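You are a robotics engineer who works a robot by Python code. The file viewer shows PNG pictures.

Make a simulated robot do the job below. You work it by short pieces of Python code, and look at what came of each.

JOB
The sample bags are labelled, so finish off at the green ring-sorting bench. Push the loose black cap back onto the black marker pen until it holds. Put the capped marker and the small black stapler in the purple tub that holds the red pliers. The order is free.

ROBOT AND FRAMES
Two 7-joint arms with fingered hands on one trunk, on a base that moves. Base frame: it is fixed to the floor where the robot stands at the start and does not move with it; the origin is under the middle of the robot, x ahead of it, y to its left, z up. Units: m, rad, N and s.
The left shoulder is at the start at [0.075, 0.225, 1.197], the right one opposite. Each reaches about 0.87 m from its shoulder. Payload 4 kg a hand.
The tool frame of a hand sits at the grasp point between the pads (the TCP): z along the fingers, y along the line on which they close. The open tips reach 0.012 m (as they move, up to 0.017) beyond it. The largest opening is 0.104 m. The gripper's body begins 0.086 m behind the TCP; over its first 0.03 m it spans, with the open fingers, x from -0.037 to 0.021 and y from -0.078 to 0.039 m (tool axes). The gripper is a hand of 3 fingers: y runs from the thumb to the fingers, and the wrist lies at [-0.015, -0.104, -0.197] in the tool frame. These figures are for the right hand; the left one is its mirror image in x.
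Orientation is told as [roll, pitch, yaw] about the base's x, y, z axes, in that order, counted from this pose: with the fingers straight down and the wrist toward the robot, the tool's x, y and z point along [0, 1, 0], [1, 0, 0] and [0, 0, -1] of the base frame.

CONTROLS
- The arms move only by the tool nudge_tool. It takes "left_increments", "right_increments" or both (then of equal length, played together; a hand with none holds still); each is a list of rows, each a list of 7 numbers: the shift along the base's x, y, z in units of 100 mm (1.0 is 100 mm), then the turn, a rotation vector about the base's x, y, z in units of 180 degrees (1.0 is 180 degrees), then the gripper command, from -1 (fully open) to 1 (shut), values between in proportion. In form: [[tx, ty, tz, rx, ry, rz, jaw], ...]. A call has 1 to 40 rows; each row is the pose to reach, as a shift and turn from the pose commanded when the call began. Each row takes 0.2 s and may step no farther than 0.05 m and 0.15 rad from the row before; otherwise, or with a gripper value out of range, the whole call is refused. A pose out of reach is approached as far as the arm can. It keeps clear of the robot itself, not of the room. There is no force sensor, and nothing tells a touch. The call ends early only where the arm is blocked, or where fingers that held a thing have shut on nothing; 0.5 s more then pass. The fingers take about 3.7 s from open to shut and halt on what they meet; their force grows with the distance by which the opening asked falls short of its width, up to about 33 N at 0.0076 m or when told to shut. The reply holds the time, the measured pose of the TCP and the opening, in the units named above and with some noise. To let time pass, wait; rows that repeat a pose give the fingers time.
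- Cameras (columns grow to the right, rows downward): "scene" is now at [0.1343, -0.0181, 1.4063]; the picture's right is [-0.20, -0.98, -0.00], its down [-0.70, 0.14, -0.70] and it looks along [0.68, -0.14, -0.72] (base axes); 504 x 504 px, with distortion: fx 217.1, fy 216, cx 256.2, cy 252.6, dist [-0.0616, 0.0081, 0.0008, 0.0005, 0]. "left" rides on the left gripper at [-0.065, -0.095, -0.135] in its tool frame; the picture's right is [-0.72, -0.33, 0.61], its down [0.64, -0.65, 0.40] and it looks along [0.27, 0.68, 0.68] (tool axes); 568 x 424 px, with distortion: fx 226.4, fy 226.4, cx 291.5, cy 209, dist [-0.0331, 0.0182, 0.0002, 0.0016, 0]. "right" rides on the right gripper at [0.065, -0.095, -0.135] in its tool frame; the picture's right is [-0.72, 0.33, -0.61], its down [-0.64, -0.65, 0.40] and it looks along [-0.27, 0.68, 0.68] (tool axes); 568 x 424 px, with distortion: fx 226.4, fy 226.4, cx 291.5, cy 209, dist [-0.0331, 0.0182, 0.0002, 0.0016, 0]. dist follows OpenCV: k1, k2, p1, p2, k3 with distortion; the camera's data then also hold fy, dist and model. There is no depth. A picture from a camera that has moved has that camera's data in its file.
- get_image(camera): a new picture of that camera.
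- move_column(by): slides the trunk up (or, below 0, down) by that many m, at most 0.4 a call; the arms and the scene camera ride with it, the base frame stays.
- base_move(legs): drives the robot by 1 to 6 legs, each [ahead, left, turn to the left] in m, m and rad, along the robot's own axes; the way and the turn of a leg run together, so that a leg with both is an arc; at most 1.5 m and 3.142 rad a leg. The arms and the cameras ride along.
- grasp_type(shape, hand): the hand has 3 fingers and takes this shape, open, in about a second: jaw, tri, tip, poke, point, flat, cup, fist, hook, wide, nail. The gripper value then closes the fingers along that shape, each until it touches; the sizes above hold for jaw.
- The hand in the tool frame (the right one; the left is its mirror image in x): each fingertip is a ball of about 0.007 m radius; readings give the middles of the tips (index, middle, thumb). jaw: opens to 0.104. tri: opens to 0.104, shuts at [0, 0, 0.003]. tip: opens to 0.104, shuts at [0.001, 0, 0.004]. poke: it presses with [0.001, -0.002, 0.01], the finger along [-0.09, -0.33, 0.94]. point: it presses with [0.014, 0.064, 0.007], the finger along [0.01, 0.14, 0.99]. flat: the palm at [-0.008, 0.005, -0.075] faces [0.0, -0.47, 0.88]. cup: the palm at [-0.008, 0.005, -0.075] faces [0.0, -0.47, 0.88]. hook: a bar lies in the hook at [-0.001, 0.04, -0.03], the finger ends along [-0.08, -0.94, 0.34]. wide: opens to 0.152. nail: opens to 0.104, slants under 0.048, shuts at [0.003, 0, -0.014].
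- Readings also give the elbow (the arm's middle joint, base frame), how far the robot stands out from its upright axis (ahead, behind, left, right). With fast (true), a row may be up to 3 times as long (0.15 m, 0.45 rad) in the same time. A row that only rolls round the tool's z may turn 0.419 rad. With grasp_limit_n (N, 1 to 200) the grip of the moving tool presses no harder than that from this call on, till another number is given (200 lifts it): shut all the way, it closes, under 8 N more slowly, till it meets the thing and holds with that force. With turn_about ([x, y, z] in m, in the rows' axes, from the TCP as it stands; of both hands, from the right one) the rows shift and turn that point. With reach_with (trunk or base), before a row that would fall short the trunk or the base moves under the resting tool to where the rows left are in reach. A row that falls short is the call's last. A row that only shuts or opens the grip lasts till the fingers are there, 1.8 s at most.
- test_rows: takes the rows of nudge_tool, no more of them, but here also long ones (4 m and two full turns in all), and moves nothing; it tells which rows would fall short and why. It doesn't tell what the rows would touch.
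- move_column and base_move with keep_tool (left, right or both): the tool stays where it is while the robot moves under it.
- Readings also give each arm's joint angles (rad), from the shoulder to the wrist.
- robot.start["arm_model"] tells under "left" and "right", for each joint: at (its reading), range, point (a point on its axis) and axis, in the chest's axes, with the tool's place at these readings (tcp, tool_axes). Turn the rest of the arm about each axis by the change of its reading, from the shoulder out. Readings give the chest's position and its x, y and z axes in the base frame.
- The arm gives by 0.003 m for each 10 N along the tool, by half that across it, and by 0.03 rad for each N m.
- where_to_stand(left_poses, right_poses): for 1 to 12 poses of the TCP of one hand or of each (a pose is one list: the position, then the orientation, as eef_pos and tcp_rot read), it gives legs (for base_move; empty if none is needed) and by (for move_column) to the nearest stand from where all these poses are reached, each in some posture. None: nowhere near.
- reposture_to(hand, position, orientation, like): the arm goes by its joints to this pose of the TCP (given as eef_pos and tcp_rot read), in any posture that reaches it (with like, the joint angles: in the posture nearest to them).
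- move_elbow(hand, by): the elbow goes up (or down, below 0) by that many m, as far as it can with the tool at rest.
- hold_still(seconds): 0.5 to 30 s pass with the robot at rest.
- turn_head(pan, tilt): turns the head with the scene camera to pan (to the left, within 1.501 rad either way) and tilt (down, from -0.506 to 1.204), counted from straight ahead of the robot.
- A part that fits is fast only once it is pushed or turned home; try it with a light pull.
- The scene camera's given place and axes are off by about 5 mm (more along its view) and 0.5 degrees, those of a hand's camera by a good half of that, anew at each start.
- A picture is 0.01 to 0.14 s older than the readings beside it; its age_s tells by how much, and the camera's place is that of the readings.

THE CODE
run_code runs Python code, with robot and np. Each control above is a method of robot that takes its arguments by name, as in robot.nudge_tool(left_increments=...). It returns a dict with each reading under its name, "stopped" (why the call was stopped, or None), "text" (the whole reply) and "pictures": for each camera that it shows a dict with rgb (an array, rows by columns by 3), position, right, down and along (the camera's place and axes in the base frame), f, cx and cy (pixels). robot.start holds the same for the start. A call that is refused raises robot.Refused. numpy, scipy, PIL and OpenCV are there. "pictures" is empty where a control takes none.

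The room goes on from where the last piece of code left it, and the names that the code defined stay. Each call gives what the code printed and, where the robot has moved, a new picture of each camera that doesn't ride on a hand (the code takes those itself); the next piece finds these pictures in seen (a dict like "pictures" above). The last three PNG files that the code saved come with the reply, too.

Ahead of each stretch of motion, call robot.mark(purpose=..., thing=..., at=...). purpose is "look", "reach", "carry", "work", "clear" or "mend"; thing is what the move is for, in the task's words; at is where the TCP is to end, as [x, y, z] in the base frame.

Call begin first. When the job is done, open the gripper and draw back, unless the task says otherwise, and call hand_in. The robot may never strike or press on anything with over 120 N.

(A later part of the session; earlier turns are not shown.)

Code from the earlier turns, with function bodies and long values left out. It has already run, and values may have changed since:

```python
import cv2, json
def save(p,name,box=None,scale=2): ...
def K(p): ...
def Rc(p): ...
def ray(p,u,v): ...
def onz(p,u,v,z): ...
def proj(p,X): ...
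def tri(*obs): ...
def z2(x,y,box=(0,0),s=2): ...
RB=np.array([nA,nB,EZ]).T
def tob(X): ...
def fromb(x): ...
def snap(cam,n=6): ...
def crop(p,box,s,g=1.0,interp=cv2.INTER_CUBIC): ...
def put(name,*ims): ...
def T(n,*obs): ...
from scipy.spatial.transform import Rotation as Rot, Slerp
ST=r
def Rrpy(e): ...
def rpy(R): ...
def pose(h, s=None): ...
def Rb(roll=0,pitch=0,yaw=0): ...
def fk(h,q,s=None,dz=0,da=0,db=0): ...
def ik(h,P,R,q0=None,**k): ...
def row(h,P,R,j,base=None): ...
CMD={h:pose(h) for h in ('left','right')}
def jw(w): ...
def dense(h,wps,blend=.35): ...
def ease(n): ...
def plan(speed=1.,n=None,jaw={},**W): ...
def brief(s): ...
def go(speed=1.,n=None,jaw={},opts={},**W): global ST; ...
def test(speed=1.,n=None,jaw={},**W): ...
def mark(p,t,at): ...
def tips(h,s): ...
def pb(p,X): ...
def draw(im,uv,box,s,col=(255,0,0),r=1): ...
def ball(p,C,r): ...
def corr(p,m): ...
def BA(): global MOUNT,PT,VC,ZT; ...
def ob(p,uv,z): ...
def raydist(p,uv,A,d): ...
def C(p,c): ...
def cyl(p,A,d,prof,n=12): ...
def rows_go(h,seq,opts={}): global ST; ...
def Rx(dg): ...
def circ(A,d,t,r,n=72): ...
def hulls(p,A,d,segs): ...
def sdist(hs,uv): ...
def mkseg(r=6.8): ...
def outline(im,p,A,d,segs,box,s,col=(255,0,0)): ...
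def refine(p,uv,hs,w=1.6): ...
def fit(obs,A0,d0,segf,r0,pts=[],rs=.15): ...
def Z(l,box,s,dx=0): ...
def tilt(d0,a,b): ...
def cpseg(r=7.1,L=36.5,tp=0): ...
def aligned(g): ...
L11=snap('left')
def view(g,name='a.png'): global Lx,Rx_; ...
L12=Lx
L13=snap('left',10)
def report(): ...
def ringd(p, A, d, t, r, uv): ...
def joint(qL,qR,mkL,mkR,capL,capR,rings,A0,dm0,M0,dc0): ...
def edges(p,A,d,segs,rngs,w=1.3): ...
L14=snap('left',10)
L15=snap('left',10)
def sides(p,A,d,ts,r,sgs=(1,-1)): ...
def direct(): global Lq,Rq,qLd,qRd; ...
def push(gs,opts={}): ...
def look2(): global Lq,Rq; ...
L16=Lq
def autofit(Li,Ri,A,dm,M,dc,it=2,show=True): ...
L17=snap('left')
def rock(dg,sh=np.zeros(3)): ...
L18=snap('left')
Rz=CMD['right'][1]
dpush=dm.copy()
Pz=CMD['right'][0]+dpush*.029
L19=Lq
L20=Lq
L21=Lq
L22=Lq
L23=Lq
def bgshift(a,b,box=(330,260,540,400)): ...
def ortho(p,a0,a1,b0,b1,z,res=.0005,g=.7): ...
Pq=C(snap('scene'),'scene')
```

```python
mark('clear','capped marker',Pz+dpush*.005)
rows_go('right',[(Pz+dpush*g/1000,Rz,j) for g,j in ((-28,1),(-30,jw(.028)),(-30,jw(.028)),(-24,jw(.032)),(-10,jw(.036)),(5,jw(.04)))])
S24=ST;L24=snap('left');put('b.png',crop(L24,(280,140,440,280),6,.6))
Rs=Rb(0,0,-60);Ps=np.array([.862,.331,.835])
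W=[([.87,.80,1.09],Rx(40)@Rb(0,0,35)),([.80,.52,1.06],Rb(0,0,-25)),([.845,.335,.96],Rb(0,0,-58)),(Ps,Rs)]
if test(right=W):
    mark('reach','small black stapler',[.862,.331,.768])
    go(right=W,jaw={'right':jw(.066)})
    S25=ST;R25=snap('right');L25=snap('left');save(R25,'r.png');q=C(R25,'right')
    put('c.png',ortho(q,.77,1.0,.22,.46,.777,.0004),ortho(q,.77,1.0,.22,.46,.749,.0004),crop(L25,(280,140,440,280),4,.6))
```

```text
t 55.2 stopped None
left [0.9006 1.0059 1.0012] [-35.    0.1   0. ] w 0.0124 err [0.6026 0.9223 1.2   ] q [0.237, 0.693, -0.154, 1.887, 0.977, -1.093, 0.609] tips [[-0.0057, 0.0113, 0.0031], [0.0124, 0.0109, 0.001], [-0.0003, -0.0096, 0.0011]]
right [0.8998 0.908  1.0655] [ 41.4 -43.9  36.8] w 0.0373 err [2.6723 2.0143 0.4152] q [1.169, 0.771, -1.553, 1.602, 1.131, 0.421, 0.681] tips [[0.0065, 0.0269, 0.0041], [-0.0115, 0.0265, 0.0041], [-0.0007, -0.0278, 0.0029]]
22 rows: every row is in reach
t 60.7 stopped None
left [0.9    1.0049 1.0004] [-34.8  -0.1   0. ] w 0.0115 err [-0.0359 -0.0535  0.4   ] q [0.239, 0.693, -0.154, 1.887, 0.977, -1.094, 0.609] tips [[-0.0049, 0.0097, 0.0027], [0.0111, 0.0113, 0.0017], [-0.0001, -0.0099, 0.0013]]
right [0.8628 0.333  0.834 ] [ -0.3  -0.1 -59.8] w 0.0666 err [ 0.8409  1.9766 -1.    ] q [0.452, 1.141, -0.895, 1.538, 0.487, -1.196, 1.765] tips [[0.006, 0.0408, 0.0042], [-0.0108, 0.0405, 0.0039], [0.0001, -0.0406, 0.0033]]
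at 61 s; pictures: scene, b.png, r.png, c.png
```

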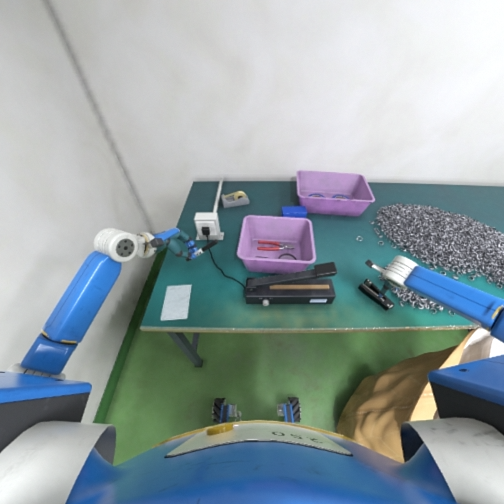

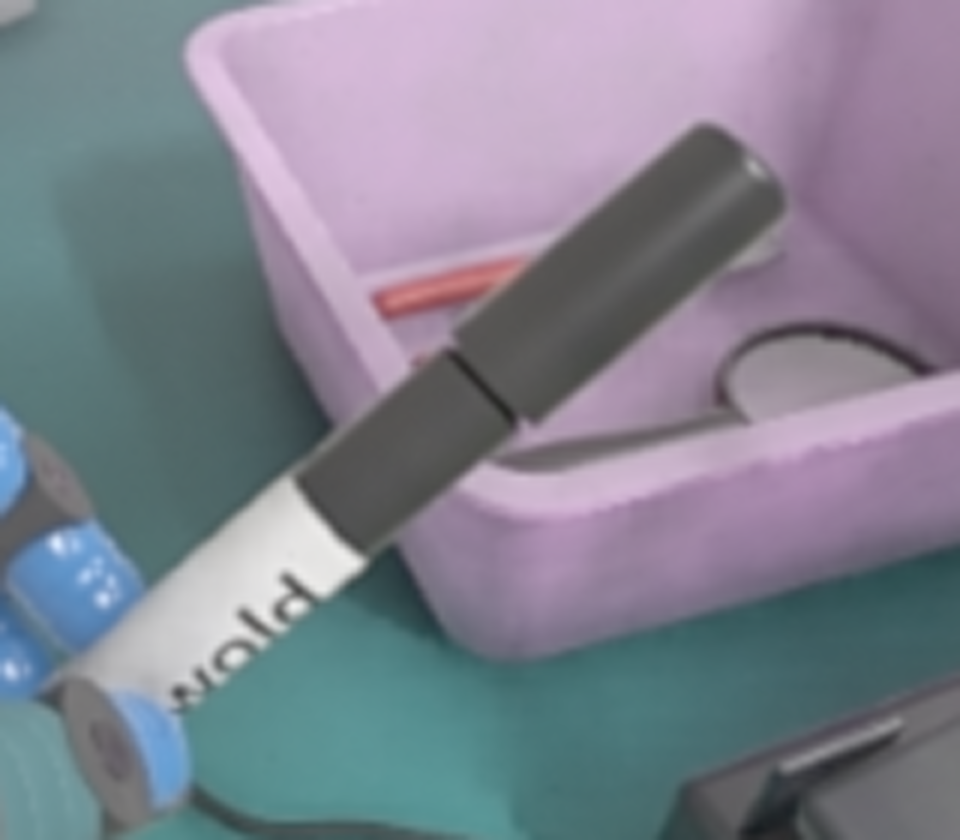

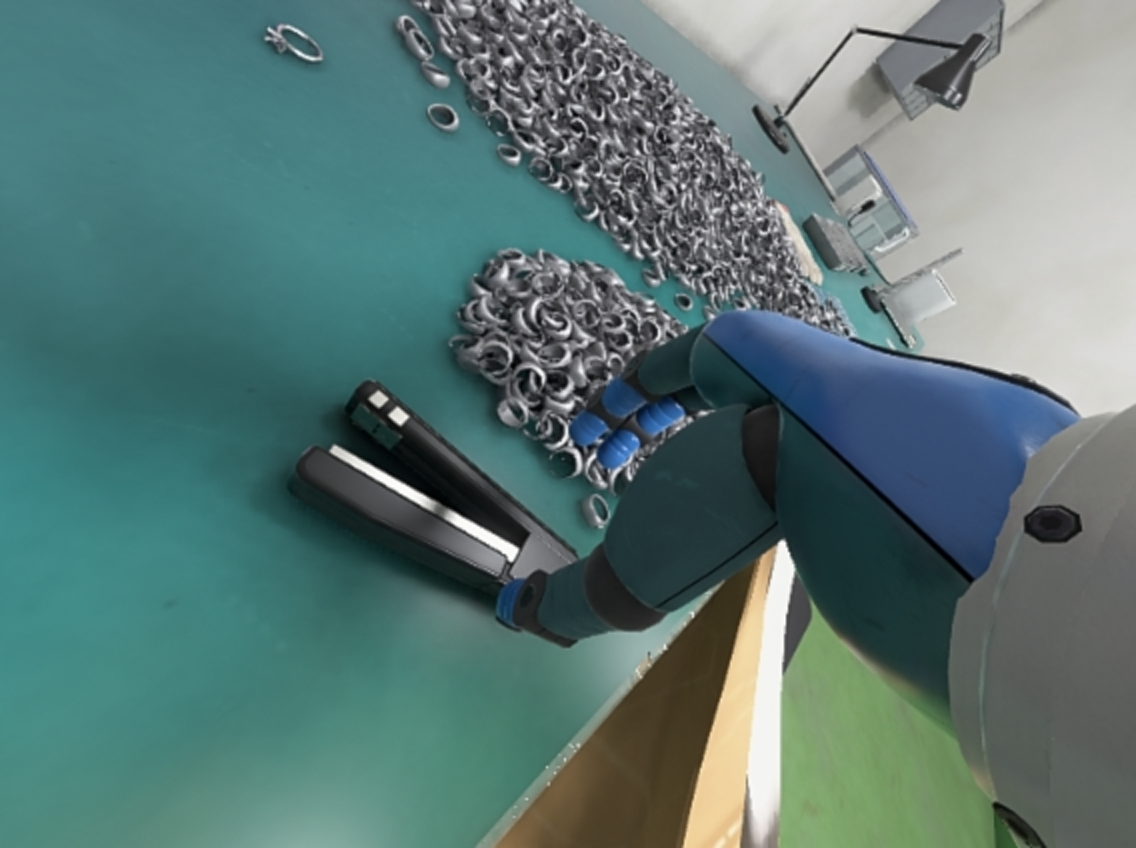

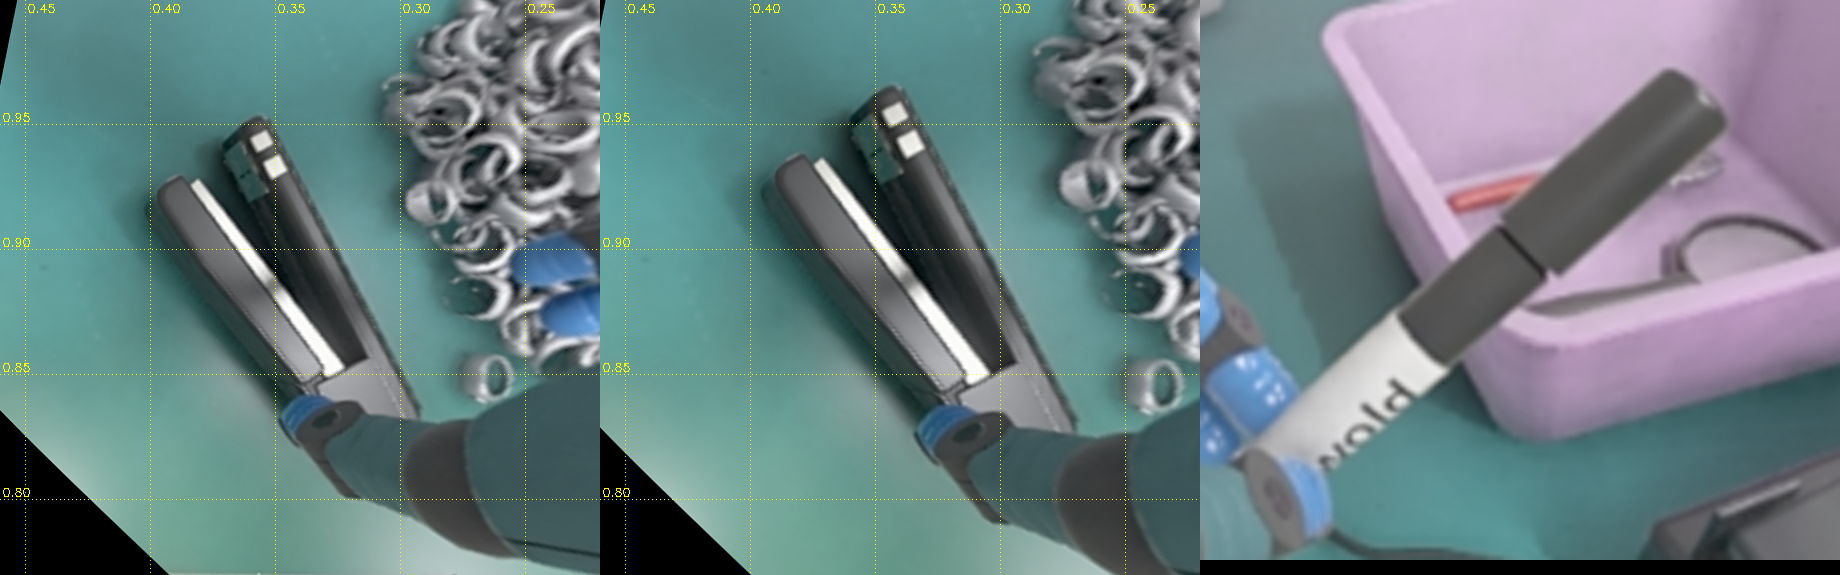

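```python
Rs2=Rb(0,0,-62);Pg=np.array([.865,.3305,.7675])
sl=Slerp([0,1],Rot.from_matrix([Rs,Rs2]))
rows_go('right',[(Ps+(Pg-Ps)*s,sl(min(s,1)).as_matrix(),jw(.066-.004*s)) for s in ease(5)[0]]+[(Pg,Rs2,1)],opts={'grasp_limit_n':18})
S26=ST;R26=snap('right');save(R26,'r.png')
```

```text
t 63.8 stopped None
left [0.9    1.0049 1.0003] [-35.    0.1   0.1] w 0.0115 err [ 0.0077 -0.1435  0.3   ] q [0.239, 0.693, -0.154, 1.887, 0.977, -1.094, 0.609] tips [[-0.0047, 0.0092, 0.0019], [0.0111, 0.0108, 0.0025], [-0.0001, -0.0099, 0.0013]]
right [0.8666 0.3301 0.7676] [  0.    0.  -61.9] w 0.0329 err [ 1.5616 -0.3881  0.1   ] q [0.443, 0.983, -0.922, 1.311, 0.398, -1.1, 1.791] tips [[0.0059, 0.0212, 0.0043], [-0.0113, 0.0215, 0.0028], [-0.0005, -0.0259, 0.0025]]
at 64 s; pictures: scene, r.png
```

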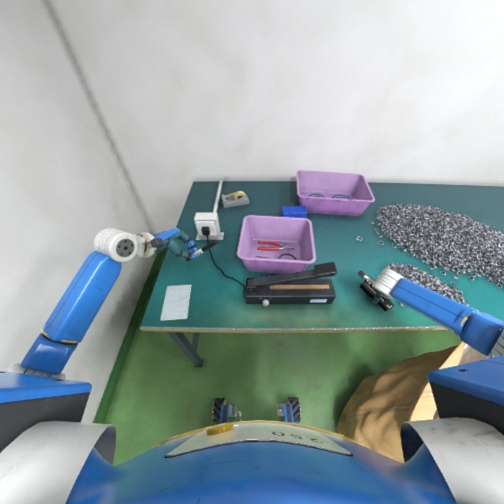

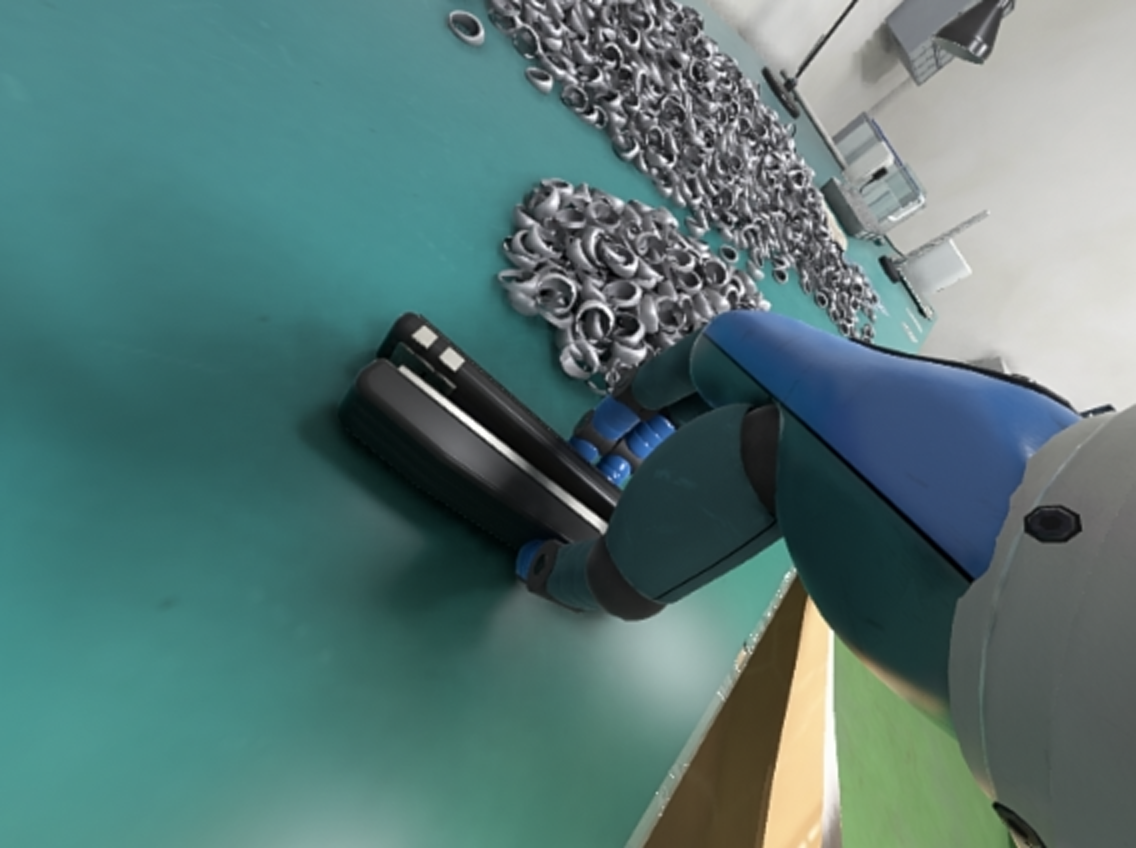

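```python
mark('carry','small black stapler',[1.07,.72,.78])
rows_go('right',[(Pg+[0,0,z],Rs2,1) for z in (.004,.012,.025,.04)])
R27=snap('right');put('a.png',crop(R26,(150,140,350,320),4,.7),crop(R27,(150,140,350,320),4,.7))
for n,h,P,R,q0 in [('L mid','left',[1.112,.79,.772],Rb(0,5,-5),None),('L front','left',[1.05,.79,.768],Rb(0,20,-5),None),('R mid','right',[1.11,.735,.785],Rb(0,0,-5),None),('R front','right',[1.06,.74,.785],Rb(0,12,-5),None)]:
    for da,db,dz in((.14,-.02,0),(.15,-.02,-.04)):
        q,e,pts=ik(h,np.array(P),R,da=da,db=db,dz=dz);print(n,dz,q.round(2),round(e,3),'elbow',pts[3],'wrist',pts[5])
print(ST['stands out'])
```

```text
t 65.0 stopped None
left [0.8999 1.0049 1.0003] [-35.    0.1   0.1] w 0.0115 err [-0.1259 -0.0971  0.3   ] q [0.237, 0.693, -0.154, 1.885, 0.977, -1.091, 0.607] tips [[-0.0047, 0.0092, 0.0019], [0.0111, 0.0108, 0.0025], [-0.0001, -0.0099, 0.0013]]
right [0.8679 0.3311 0.8074] [ -0.1   0.  -61.9] w 0.0311 err [ 2.8708  0.5792 -0.1   ] q [0.456, 1.066, -0.908, 1.436, 0.452, -1.173, 1.785] tips [[0.0056, 0.0201, 0.0036], [-0.0109, 0.0213, 0.0031], [-0.0001, -0.0249, 0.0031]]
L mid 0 [ 0.73  0.06 -0.72  0.83  0.18 -0.9   0.74] 0.0 elbow [0.7745 0.9881 1.0717] wrist [1.0268 0.8126 0.9776]
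L mid -0.04 [ 0.7   0.13 -0.72  1.06  0.19 -1.07  0.75] 0.0 elbow [0.7793 1.0121 1.0251] wrist [1.0268 0.8126 0.9776]
L front 0 [ 0.72  0.08 -0.74  0.91  0.38 -1.16  0.67] 0.0 elbow [0.7725 0.9956 1.0691] wrist [1.0208 0.8077 0.9891]
L front -0.04 [ 0.7   0.15 -0.75  1.13  0.39 -1.31  0.71] 0.0 elbow [0.7802 1.0177 1.026 ] wrist [1.0208 0.8077 0.9891]
R mid 0 [ 0.84  0.37 -1.21  1.1   0.33 -0.95  1.3 ] 0.0 elbow [0.8001 0.5143 1.1062] wrist [1.0047 0.729  0.9823]
R mid -0.04 [ 0.86  0.46 -1.2   1.29  0.35 -1.07  1.31] 0.0 elbow [0.8128 0.4898 1.0783] wrist [1.0047 0.729  0.9823]
R front 0 [ 0.82  0.4  -1.17  1.2   0.54 -1.08  1.17] 0.0 elbow [0.7967 0.503  1.1055] wrist [0.9978 0.7302 0.9997]
R front -0.04 [ 0.84  0.48 -1.16  1.37  0.57 -1.19  1.21] 0.0 elbow [0.8099 0.4817 1.0782] wrist [0.9978 0.7302 0.9997]
[0.624, 0.345, 0.498, 0.555]
at 65 s; pictures: scene, a.png
```

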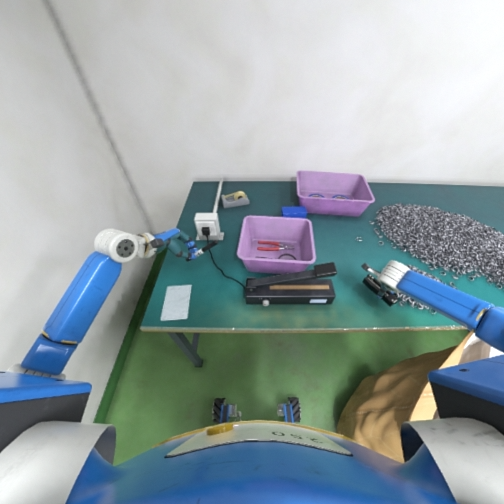

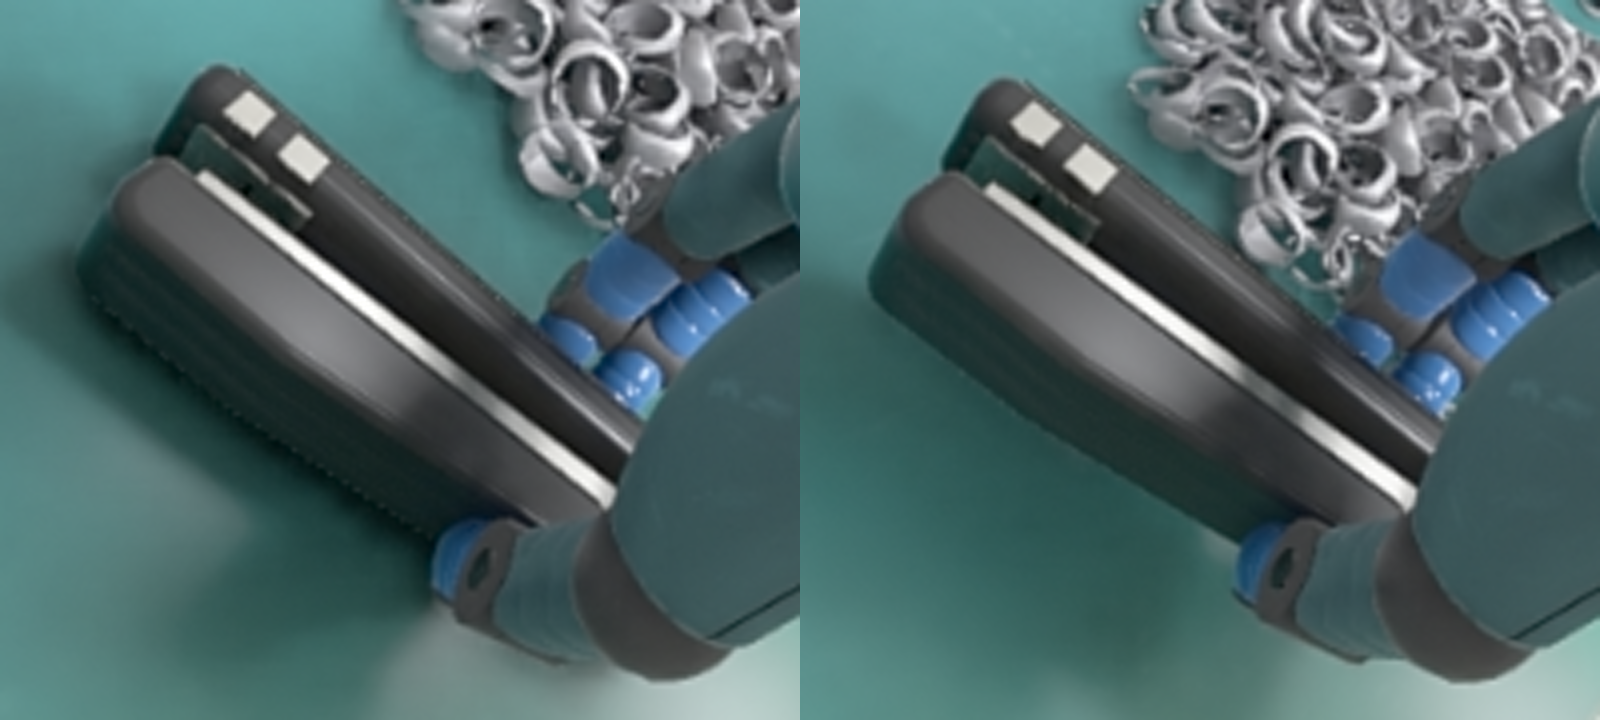

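```python
W=[([.865,.335,1.035],Rb(0,0,-52)),([.955,.73,1.01],Rb(0,0,-5))]
if test(right=W):
    go(right=W,speed=.9)
    pre={h:pose(h) for h in CMD};xy0=ST['robot x, y, heading']
    ST=robot.base_move(legs=[[.14,-.015,0]]);xy1=ST['robot x, y, heading']
    print(xy0,xy1,tob([*xy1[:2],0]))
    Q=Rot.from_euler('z',xy1[2]-xy0[2]).as_matrix()
    for h in CMD: CMD[h]=(CMD[h][0]+pose(h)[0]-pre[h][0],pose(h)[1]@pre[h][1].T@CMD[h][1])
    brief(ST)
    S28=ST;R28=snap('right');L28=snap('left');save(R28,'r.png');save(L28,'l.png')
    put('a.png',*[ortho(p,.95,1.27,.55,.91,z,.0006) for p,z in ((C(R28,'right'),.757),(C(L28,'left'),.757),(C(L28,'left'),.876))])
```

```text
16 rows: every row is in reach
t 69.2 stopped None
left [0.9001 1.0065 1.0001] [-35.    0.1   0.1] w 0.0115 err [0.1175 1.4652 0.1   ] q [0.237, 0.693, -0.154, 1.888, 0.977, -1.093, 0.609] tips [[-0.0069, 0.0095, 0.0032], [0.0109, 0.0124, 0.0032], [0.0014, -0.0093, 0.0016]]
right [0.9566 0.7317 1.0108] [ 0.1  0.2 -4.9] w 0.0309 err [1.6186 1.7208 0.8   ] q [1.016, 0.705, -1.018, 1.721, 0.621, -1.414, 1.223] tips [[0.0072, 0.0199, 0.0045], [-0.0109, 0.0213, 0.0031], [-0.0001, -0.0249, 0.0031]]
[0.6493, 0.589, -0.456] [0.7705, 0.5195, -0.449] [0.467  0.8034 0.    ]
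t 71.2 stopped None
left [1.0394 0.9918 1.0015] [-35.   -0.1   0.1] w 0.0117 err [0.1175 1.4652 0.1   ] q [0.237, 0.693, -0.154, 1.888, 0.977, -1.093, 0.609] tips [[-0.0084, 0.0095, 0.0021], [0.01, 0.0117, 0.0011], [-0.0008, -0.0101, 0.0008]]
right [1.0971 0.7167 1.0112] [ 0.1  0.  -4.9] w 0.0309 err [1.6186 1.7208 0.8   ] q [1.016, 0.703, -1.018, 1.719, 0.618, -1.412, 1.225] tips [[0.0072, 0.0199, 0.0045], [-0.0109, 0.0213, 0.0031], [-0.0001, -0.0249, 0.0031]]
at 71 s; pictures: scene, r.png, l.png, a.png
```

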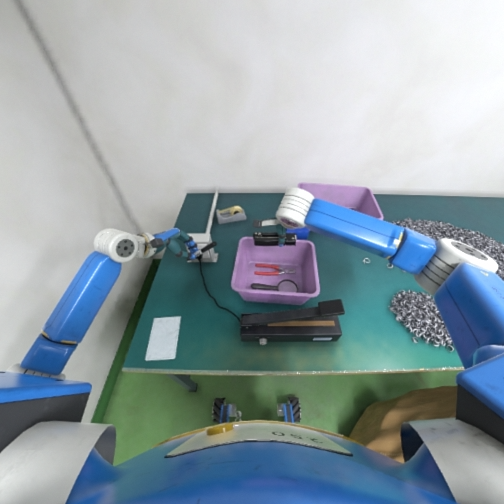

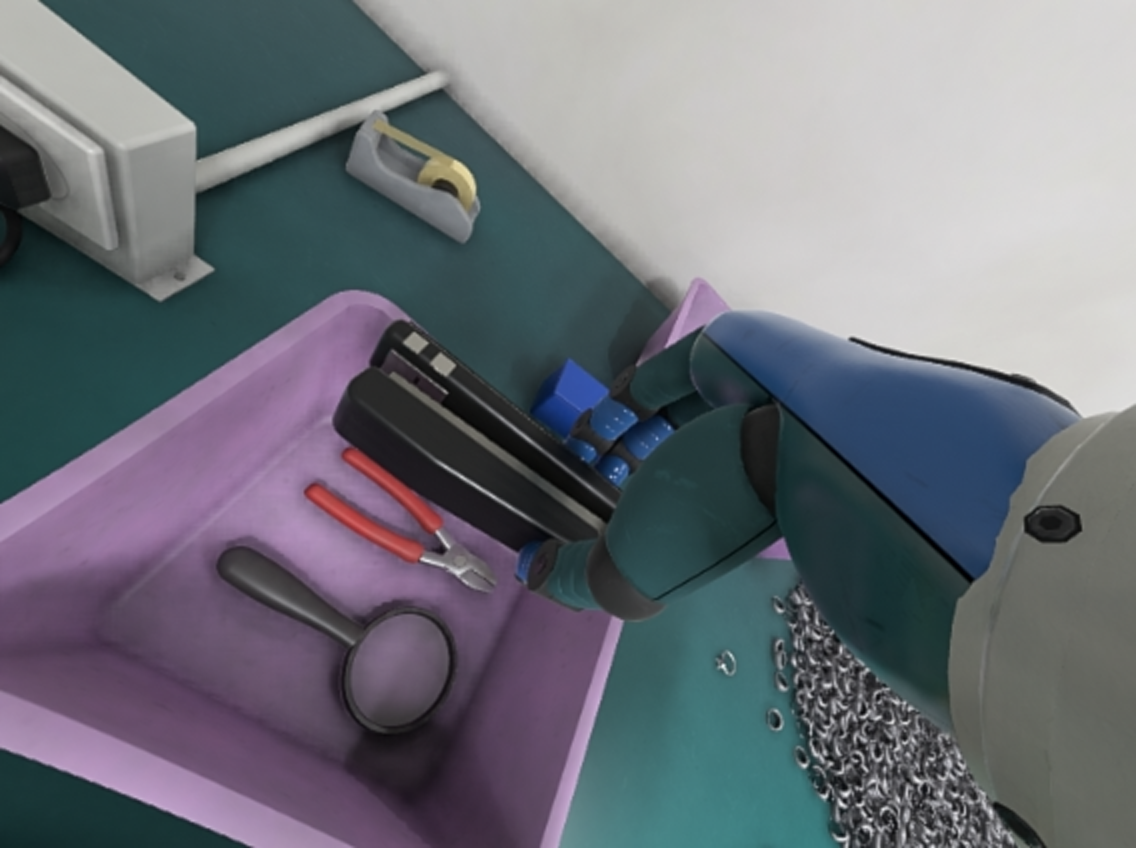

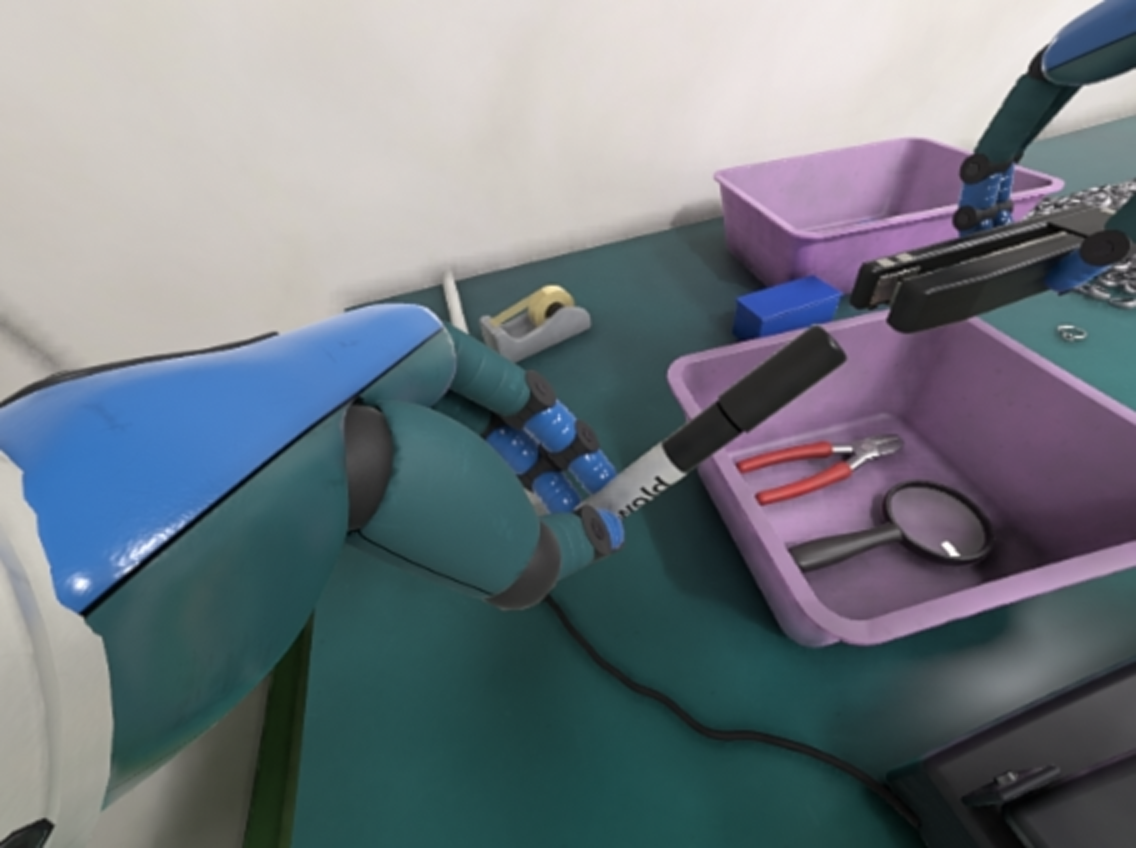

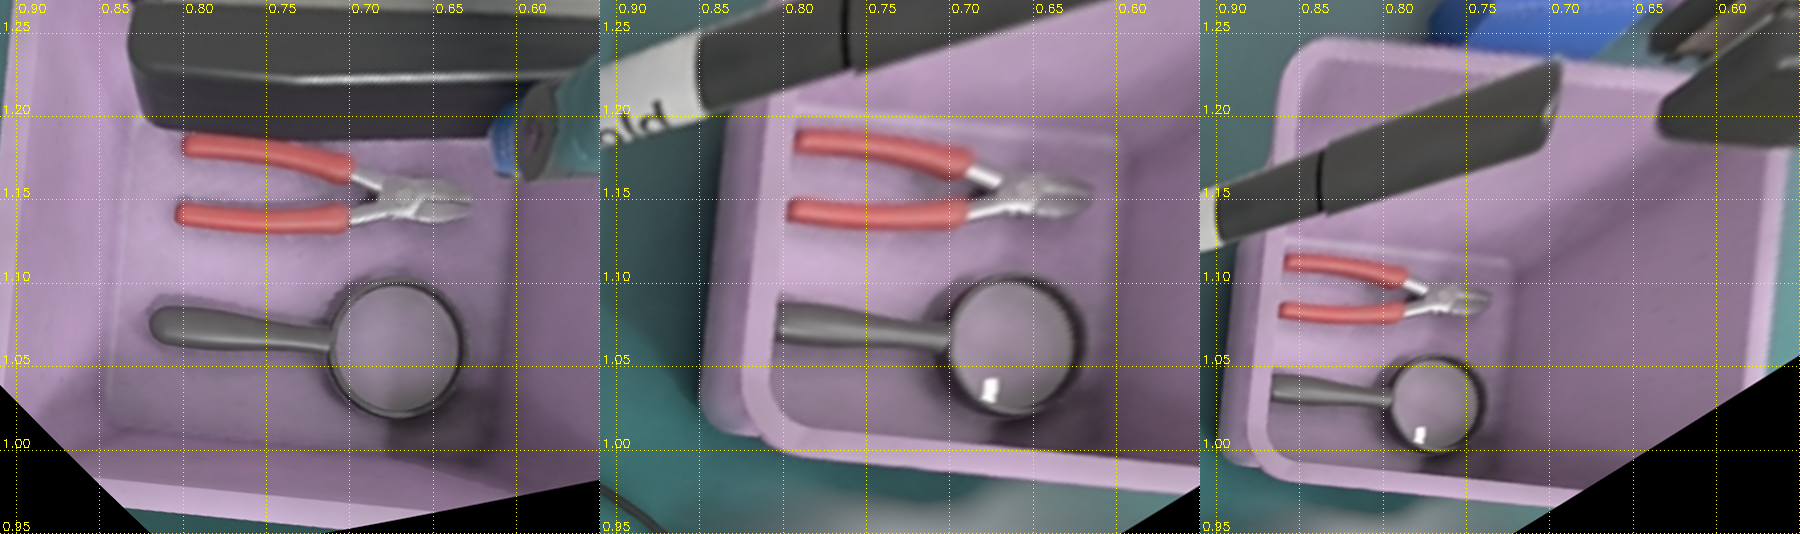

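```python
qr=C(R28,'right');ql=C(L28,'left')
T('pivot',(qr,*z2(457,561)),(ql,*z2(872,447)));T('lens',(qr,*z2(397,669)),(ql,*z2(936,521)));T('h2',(qr,*z2(311,490)),(ql,*z2(759,498)));T('mag neck',(qr,*z2(352,635)),(ql,*z2(897,531)))
W=[([1.107,.7455,.805],Rb(0,0,-2))]
if test(right=W):
    mark('carry','small black stapler',[1.108,.747,.778])
    go(right=W,speed=.7)
    S29=ST;R29=snap('right');L29=snap('left');P29=snap('scene');save(R29,'r.png')
    put('l.png',crop(L29,(330,150,568,330),5,.7),crop(P29,(235,245,320,310),8,.7))
    put('a.png',*[ortho(C(R29,'right'),1.0,1.22,.62,.88,z,.0004) for z in (.765,.787,.815)])
```

```text
pivot [1.1383 0.6791 0.788 ] [0.0008, 0.0008]
lens [1.0559 0.6806 0.7757] [0.0001, 0.0001]
h2 [1.1381 0.8016 0.7692] [0.0009, 0.0009]
mag neck [1.061  0.721  0.7793] [0.0013, 0.0013]
7 rows: every row is in reach
t 73.5 stopped None
left [1.0395 0.992  1.0003] [-35.    0.1   0.1] w 0.0117 err [ 0.1639  1.5988 -1.1   ] q [0.237, 0.693, -0.154, 1.888, 0.977, -1.093, 0.609] tips [[-0.0084, 0.0095, 0.0021], [0.01, 0.0117, 0.0011], [-0.0008, -0.0101, 0.0008]]
right [1.1086 0.7476 0.8053] [ 0.1  0.  -2. ] w 0.0311 err [1.5717 2.1441 0.3   ] q [0.84, 0.414, -1.18, 1.206, 0.344, -0.986, 1.243] tips [[0.0072, 0.0199, 0.0045], [-0.0109, 0.0213, 0.0031], [-0.0001, -0.0249, 0.0031]]
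at 73 s; pictures: scene, r.png, l.png, a.png
```

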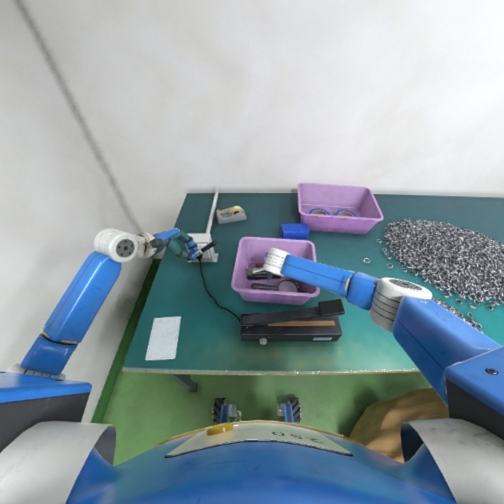

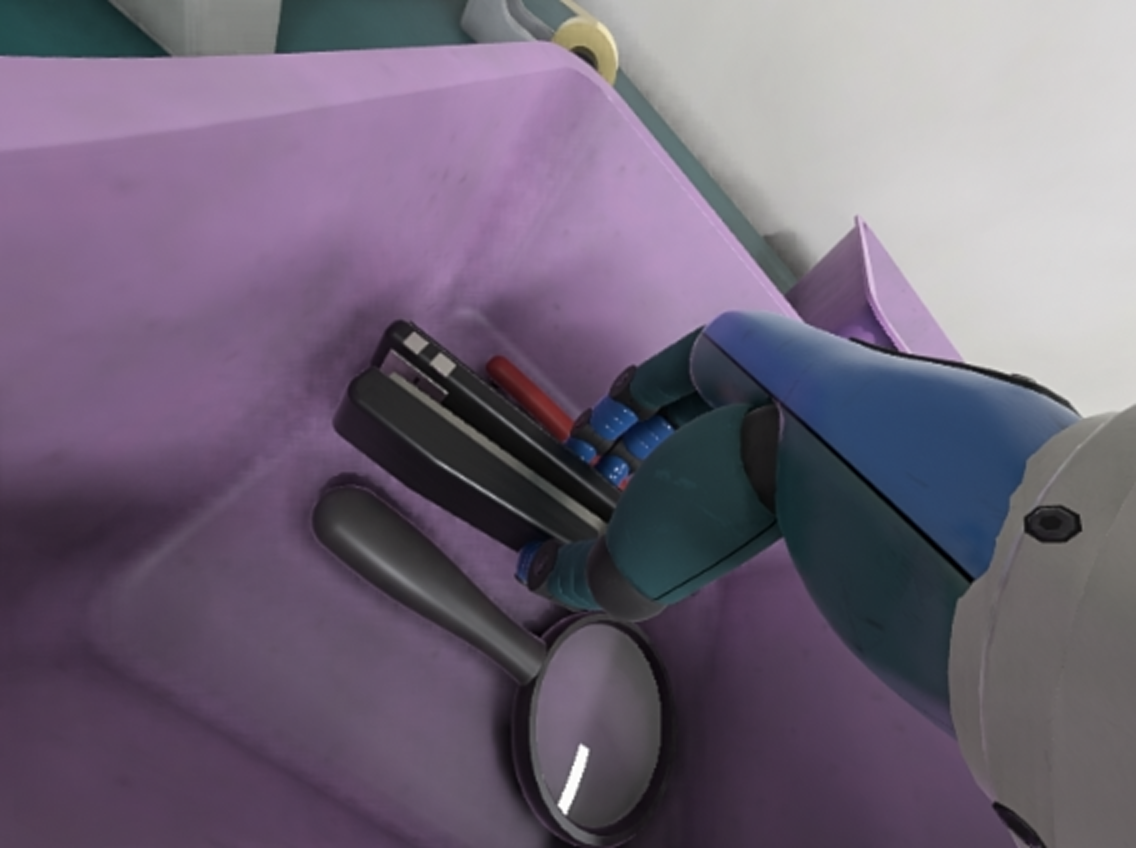

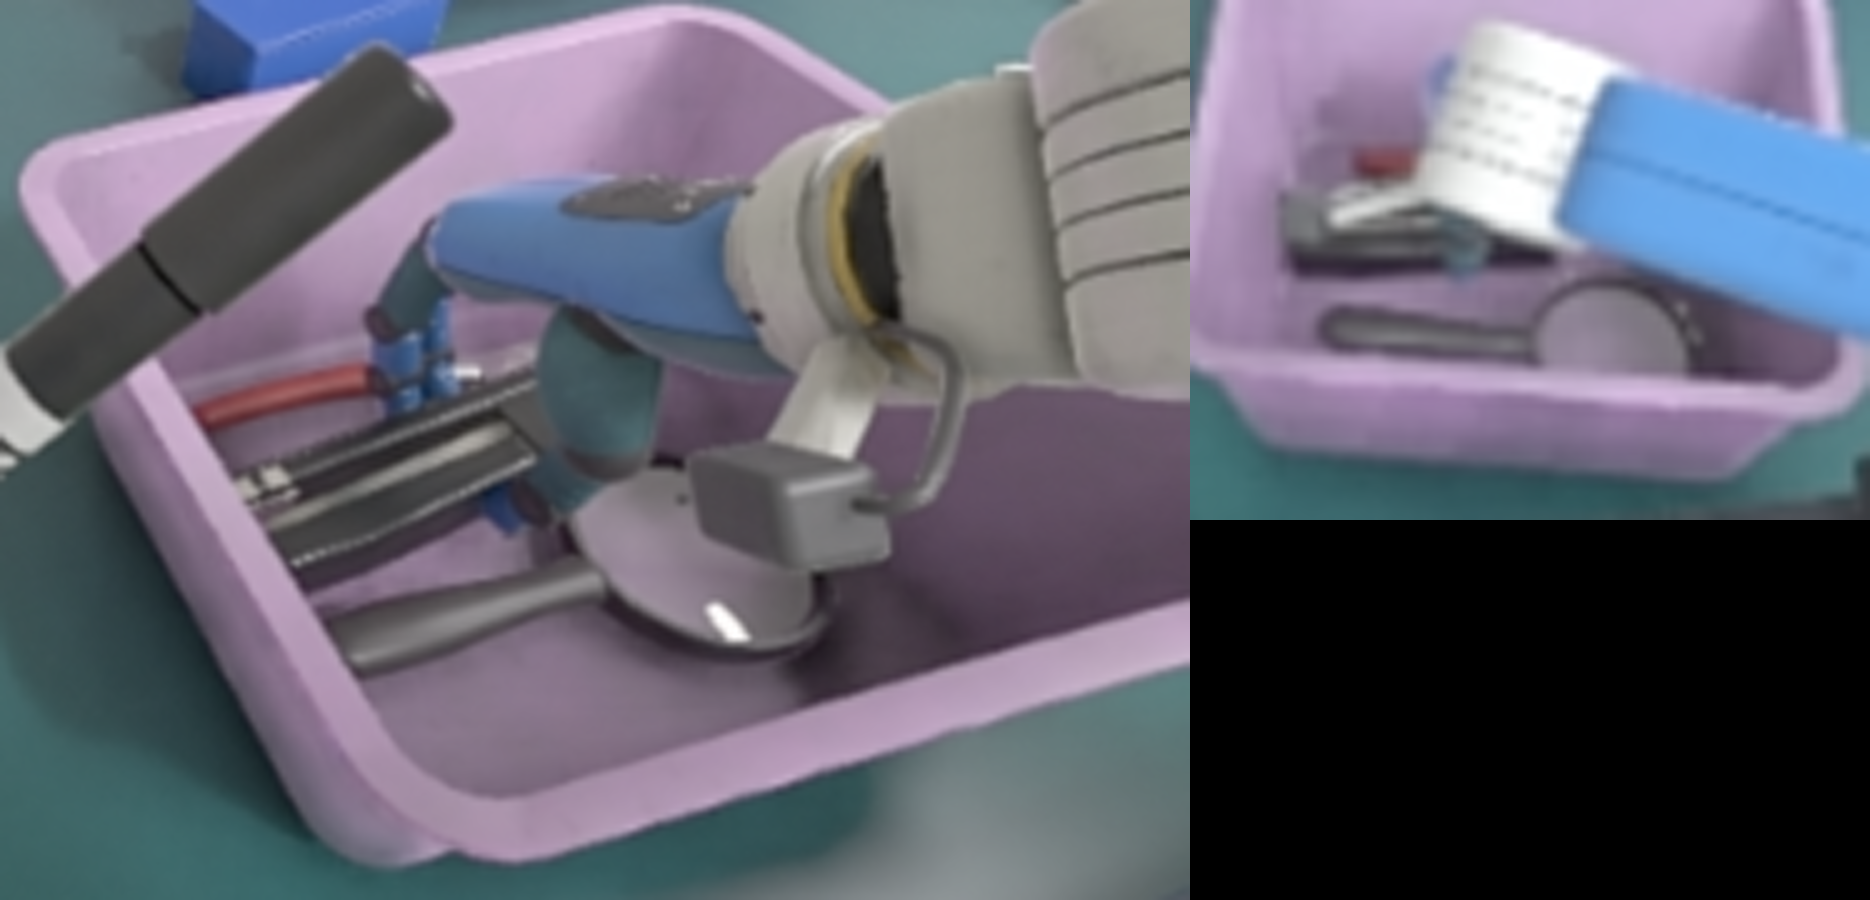

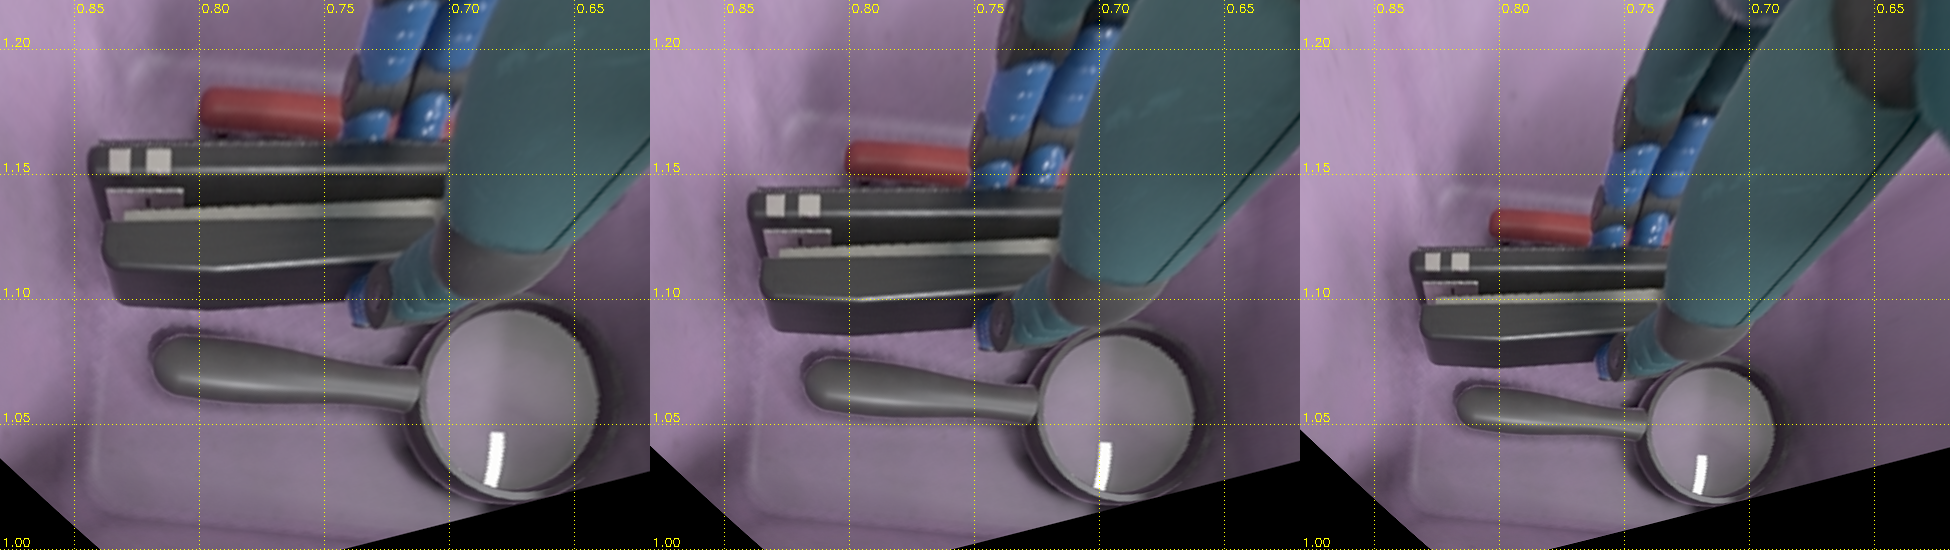

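```python
Pa,Ra=CMD['right'];Pd=np.array([1.110,.746,.780])
rows_go('right',[(Pa+(Pd-Pa)*np.array([min(1,2*s),min(1,2*s),s]),Ra,1) for s in (.25,.55,.8,.93,1)])
R30=snap('right')
mark('clear','small black stapler',[1.108,.746,.84])
rows_go('right',[(Pd,Ra,jw(.054))])
R31=snap('right');put('a.png',crop(R30,(130,130,370,424),4,.7),crop(R31,(130,130,370,424),4,.7))
```

```text
t 75.5 stopped None
left [1.0394 0.992  1.0003] [-35.    0.1   0.1] w 0.0068 err [ 0.1204  1.6888 -1.1   ] q [0.237, 0.693, -0.154, 1.887, 0.977, -1.091, 0.609] tips [[-0.0063, 0.0085, 0.0021], [0.0111, 0.0014, -0.001], [-0.0031, 0.001, -0.002]]
right [1.1112 0.7473 0.7804] [ 0.1  0.  -2. ] w 0.0301 err [1.162 1.343 0.4  ] q [0.838, 0.37, -1.213, 1.098, 0.332, -0.909, 1.258] tips [[0.0072, 0.0199, 0.0045], [-0.0109, 0.0213, 0.0031], [0.0001, -0.0267, 0.0035]]
t 76.6 stopped stopped in row 1 (left hand): the held thing left the tool; the commanded pose is now the measured one
left [1.0394 0.992  1.0003] [-35.    0.1   0.1] w 0.0001 err [ 0.1204  1.6888 -1.1   ] q [0.237, 0.693, -0.154, 1.887, 0.977, -1.091, 0.609] tips [[-0.007, 0.0059, 0.0041], [0.0108, 0.0019, 0.0031], [-0.0002, -0.0028, 0.002]]
right [1.111  0.7488 0.7798] [ 0.1  0.  -2. ] w 0.0302 err [ 1.0018  2.821  -0.2   ] q [0.84, 0.367, -1.213, 1.096, 0.332, -0.909, 1.258] tips [[0.0071, 0.0194, 0.0035], [-0.0109, 0.0213, 0.0031], [0.0014, -0.0265, 0.0033]]
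at 77 s; pictures: scene, a.png
```

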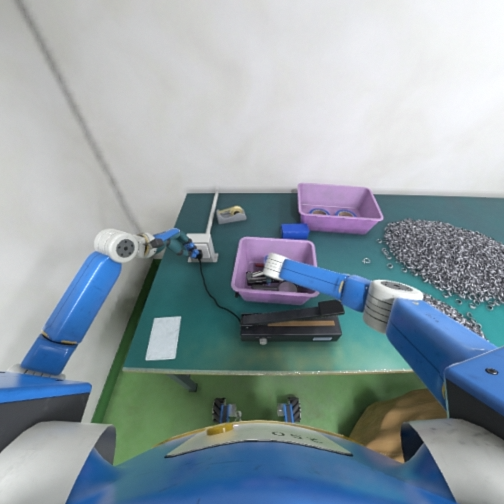

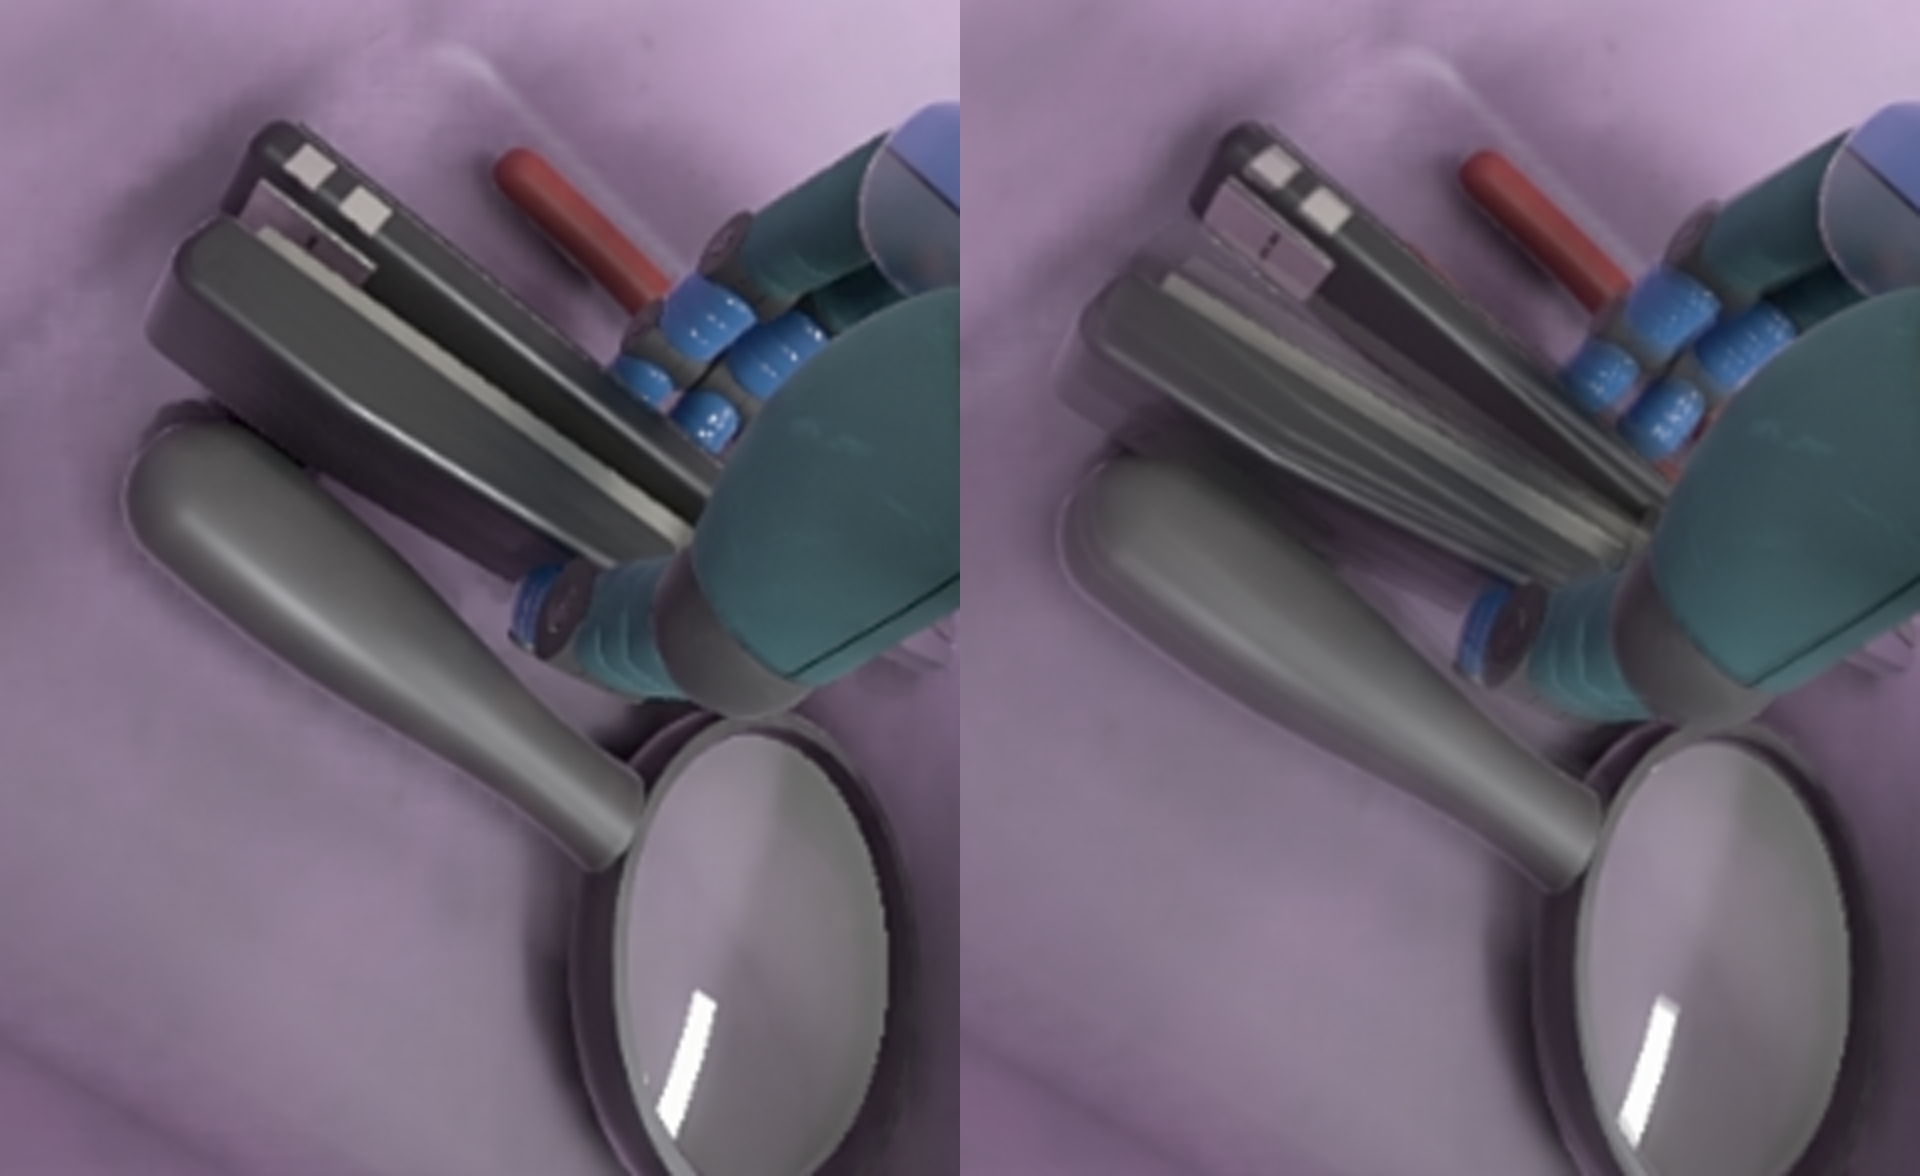

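```python
L32=snap('left');P32=snap('scene');R32=snap('right')
save(L32,'l.png');put('a.png',crop(P32,(100,180,360,440),4,.7));save(R32,'r.png')
```

```text
at 77 s; pictures: l.png, a.png, r.png
```

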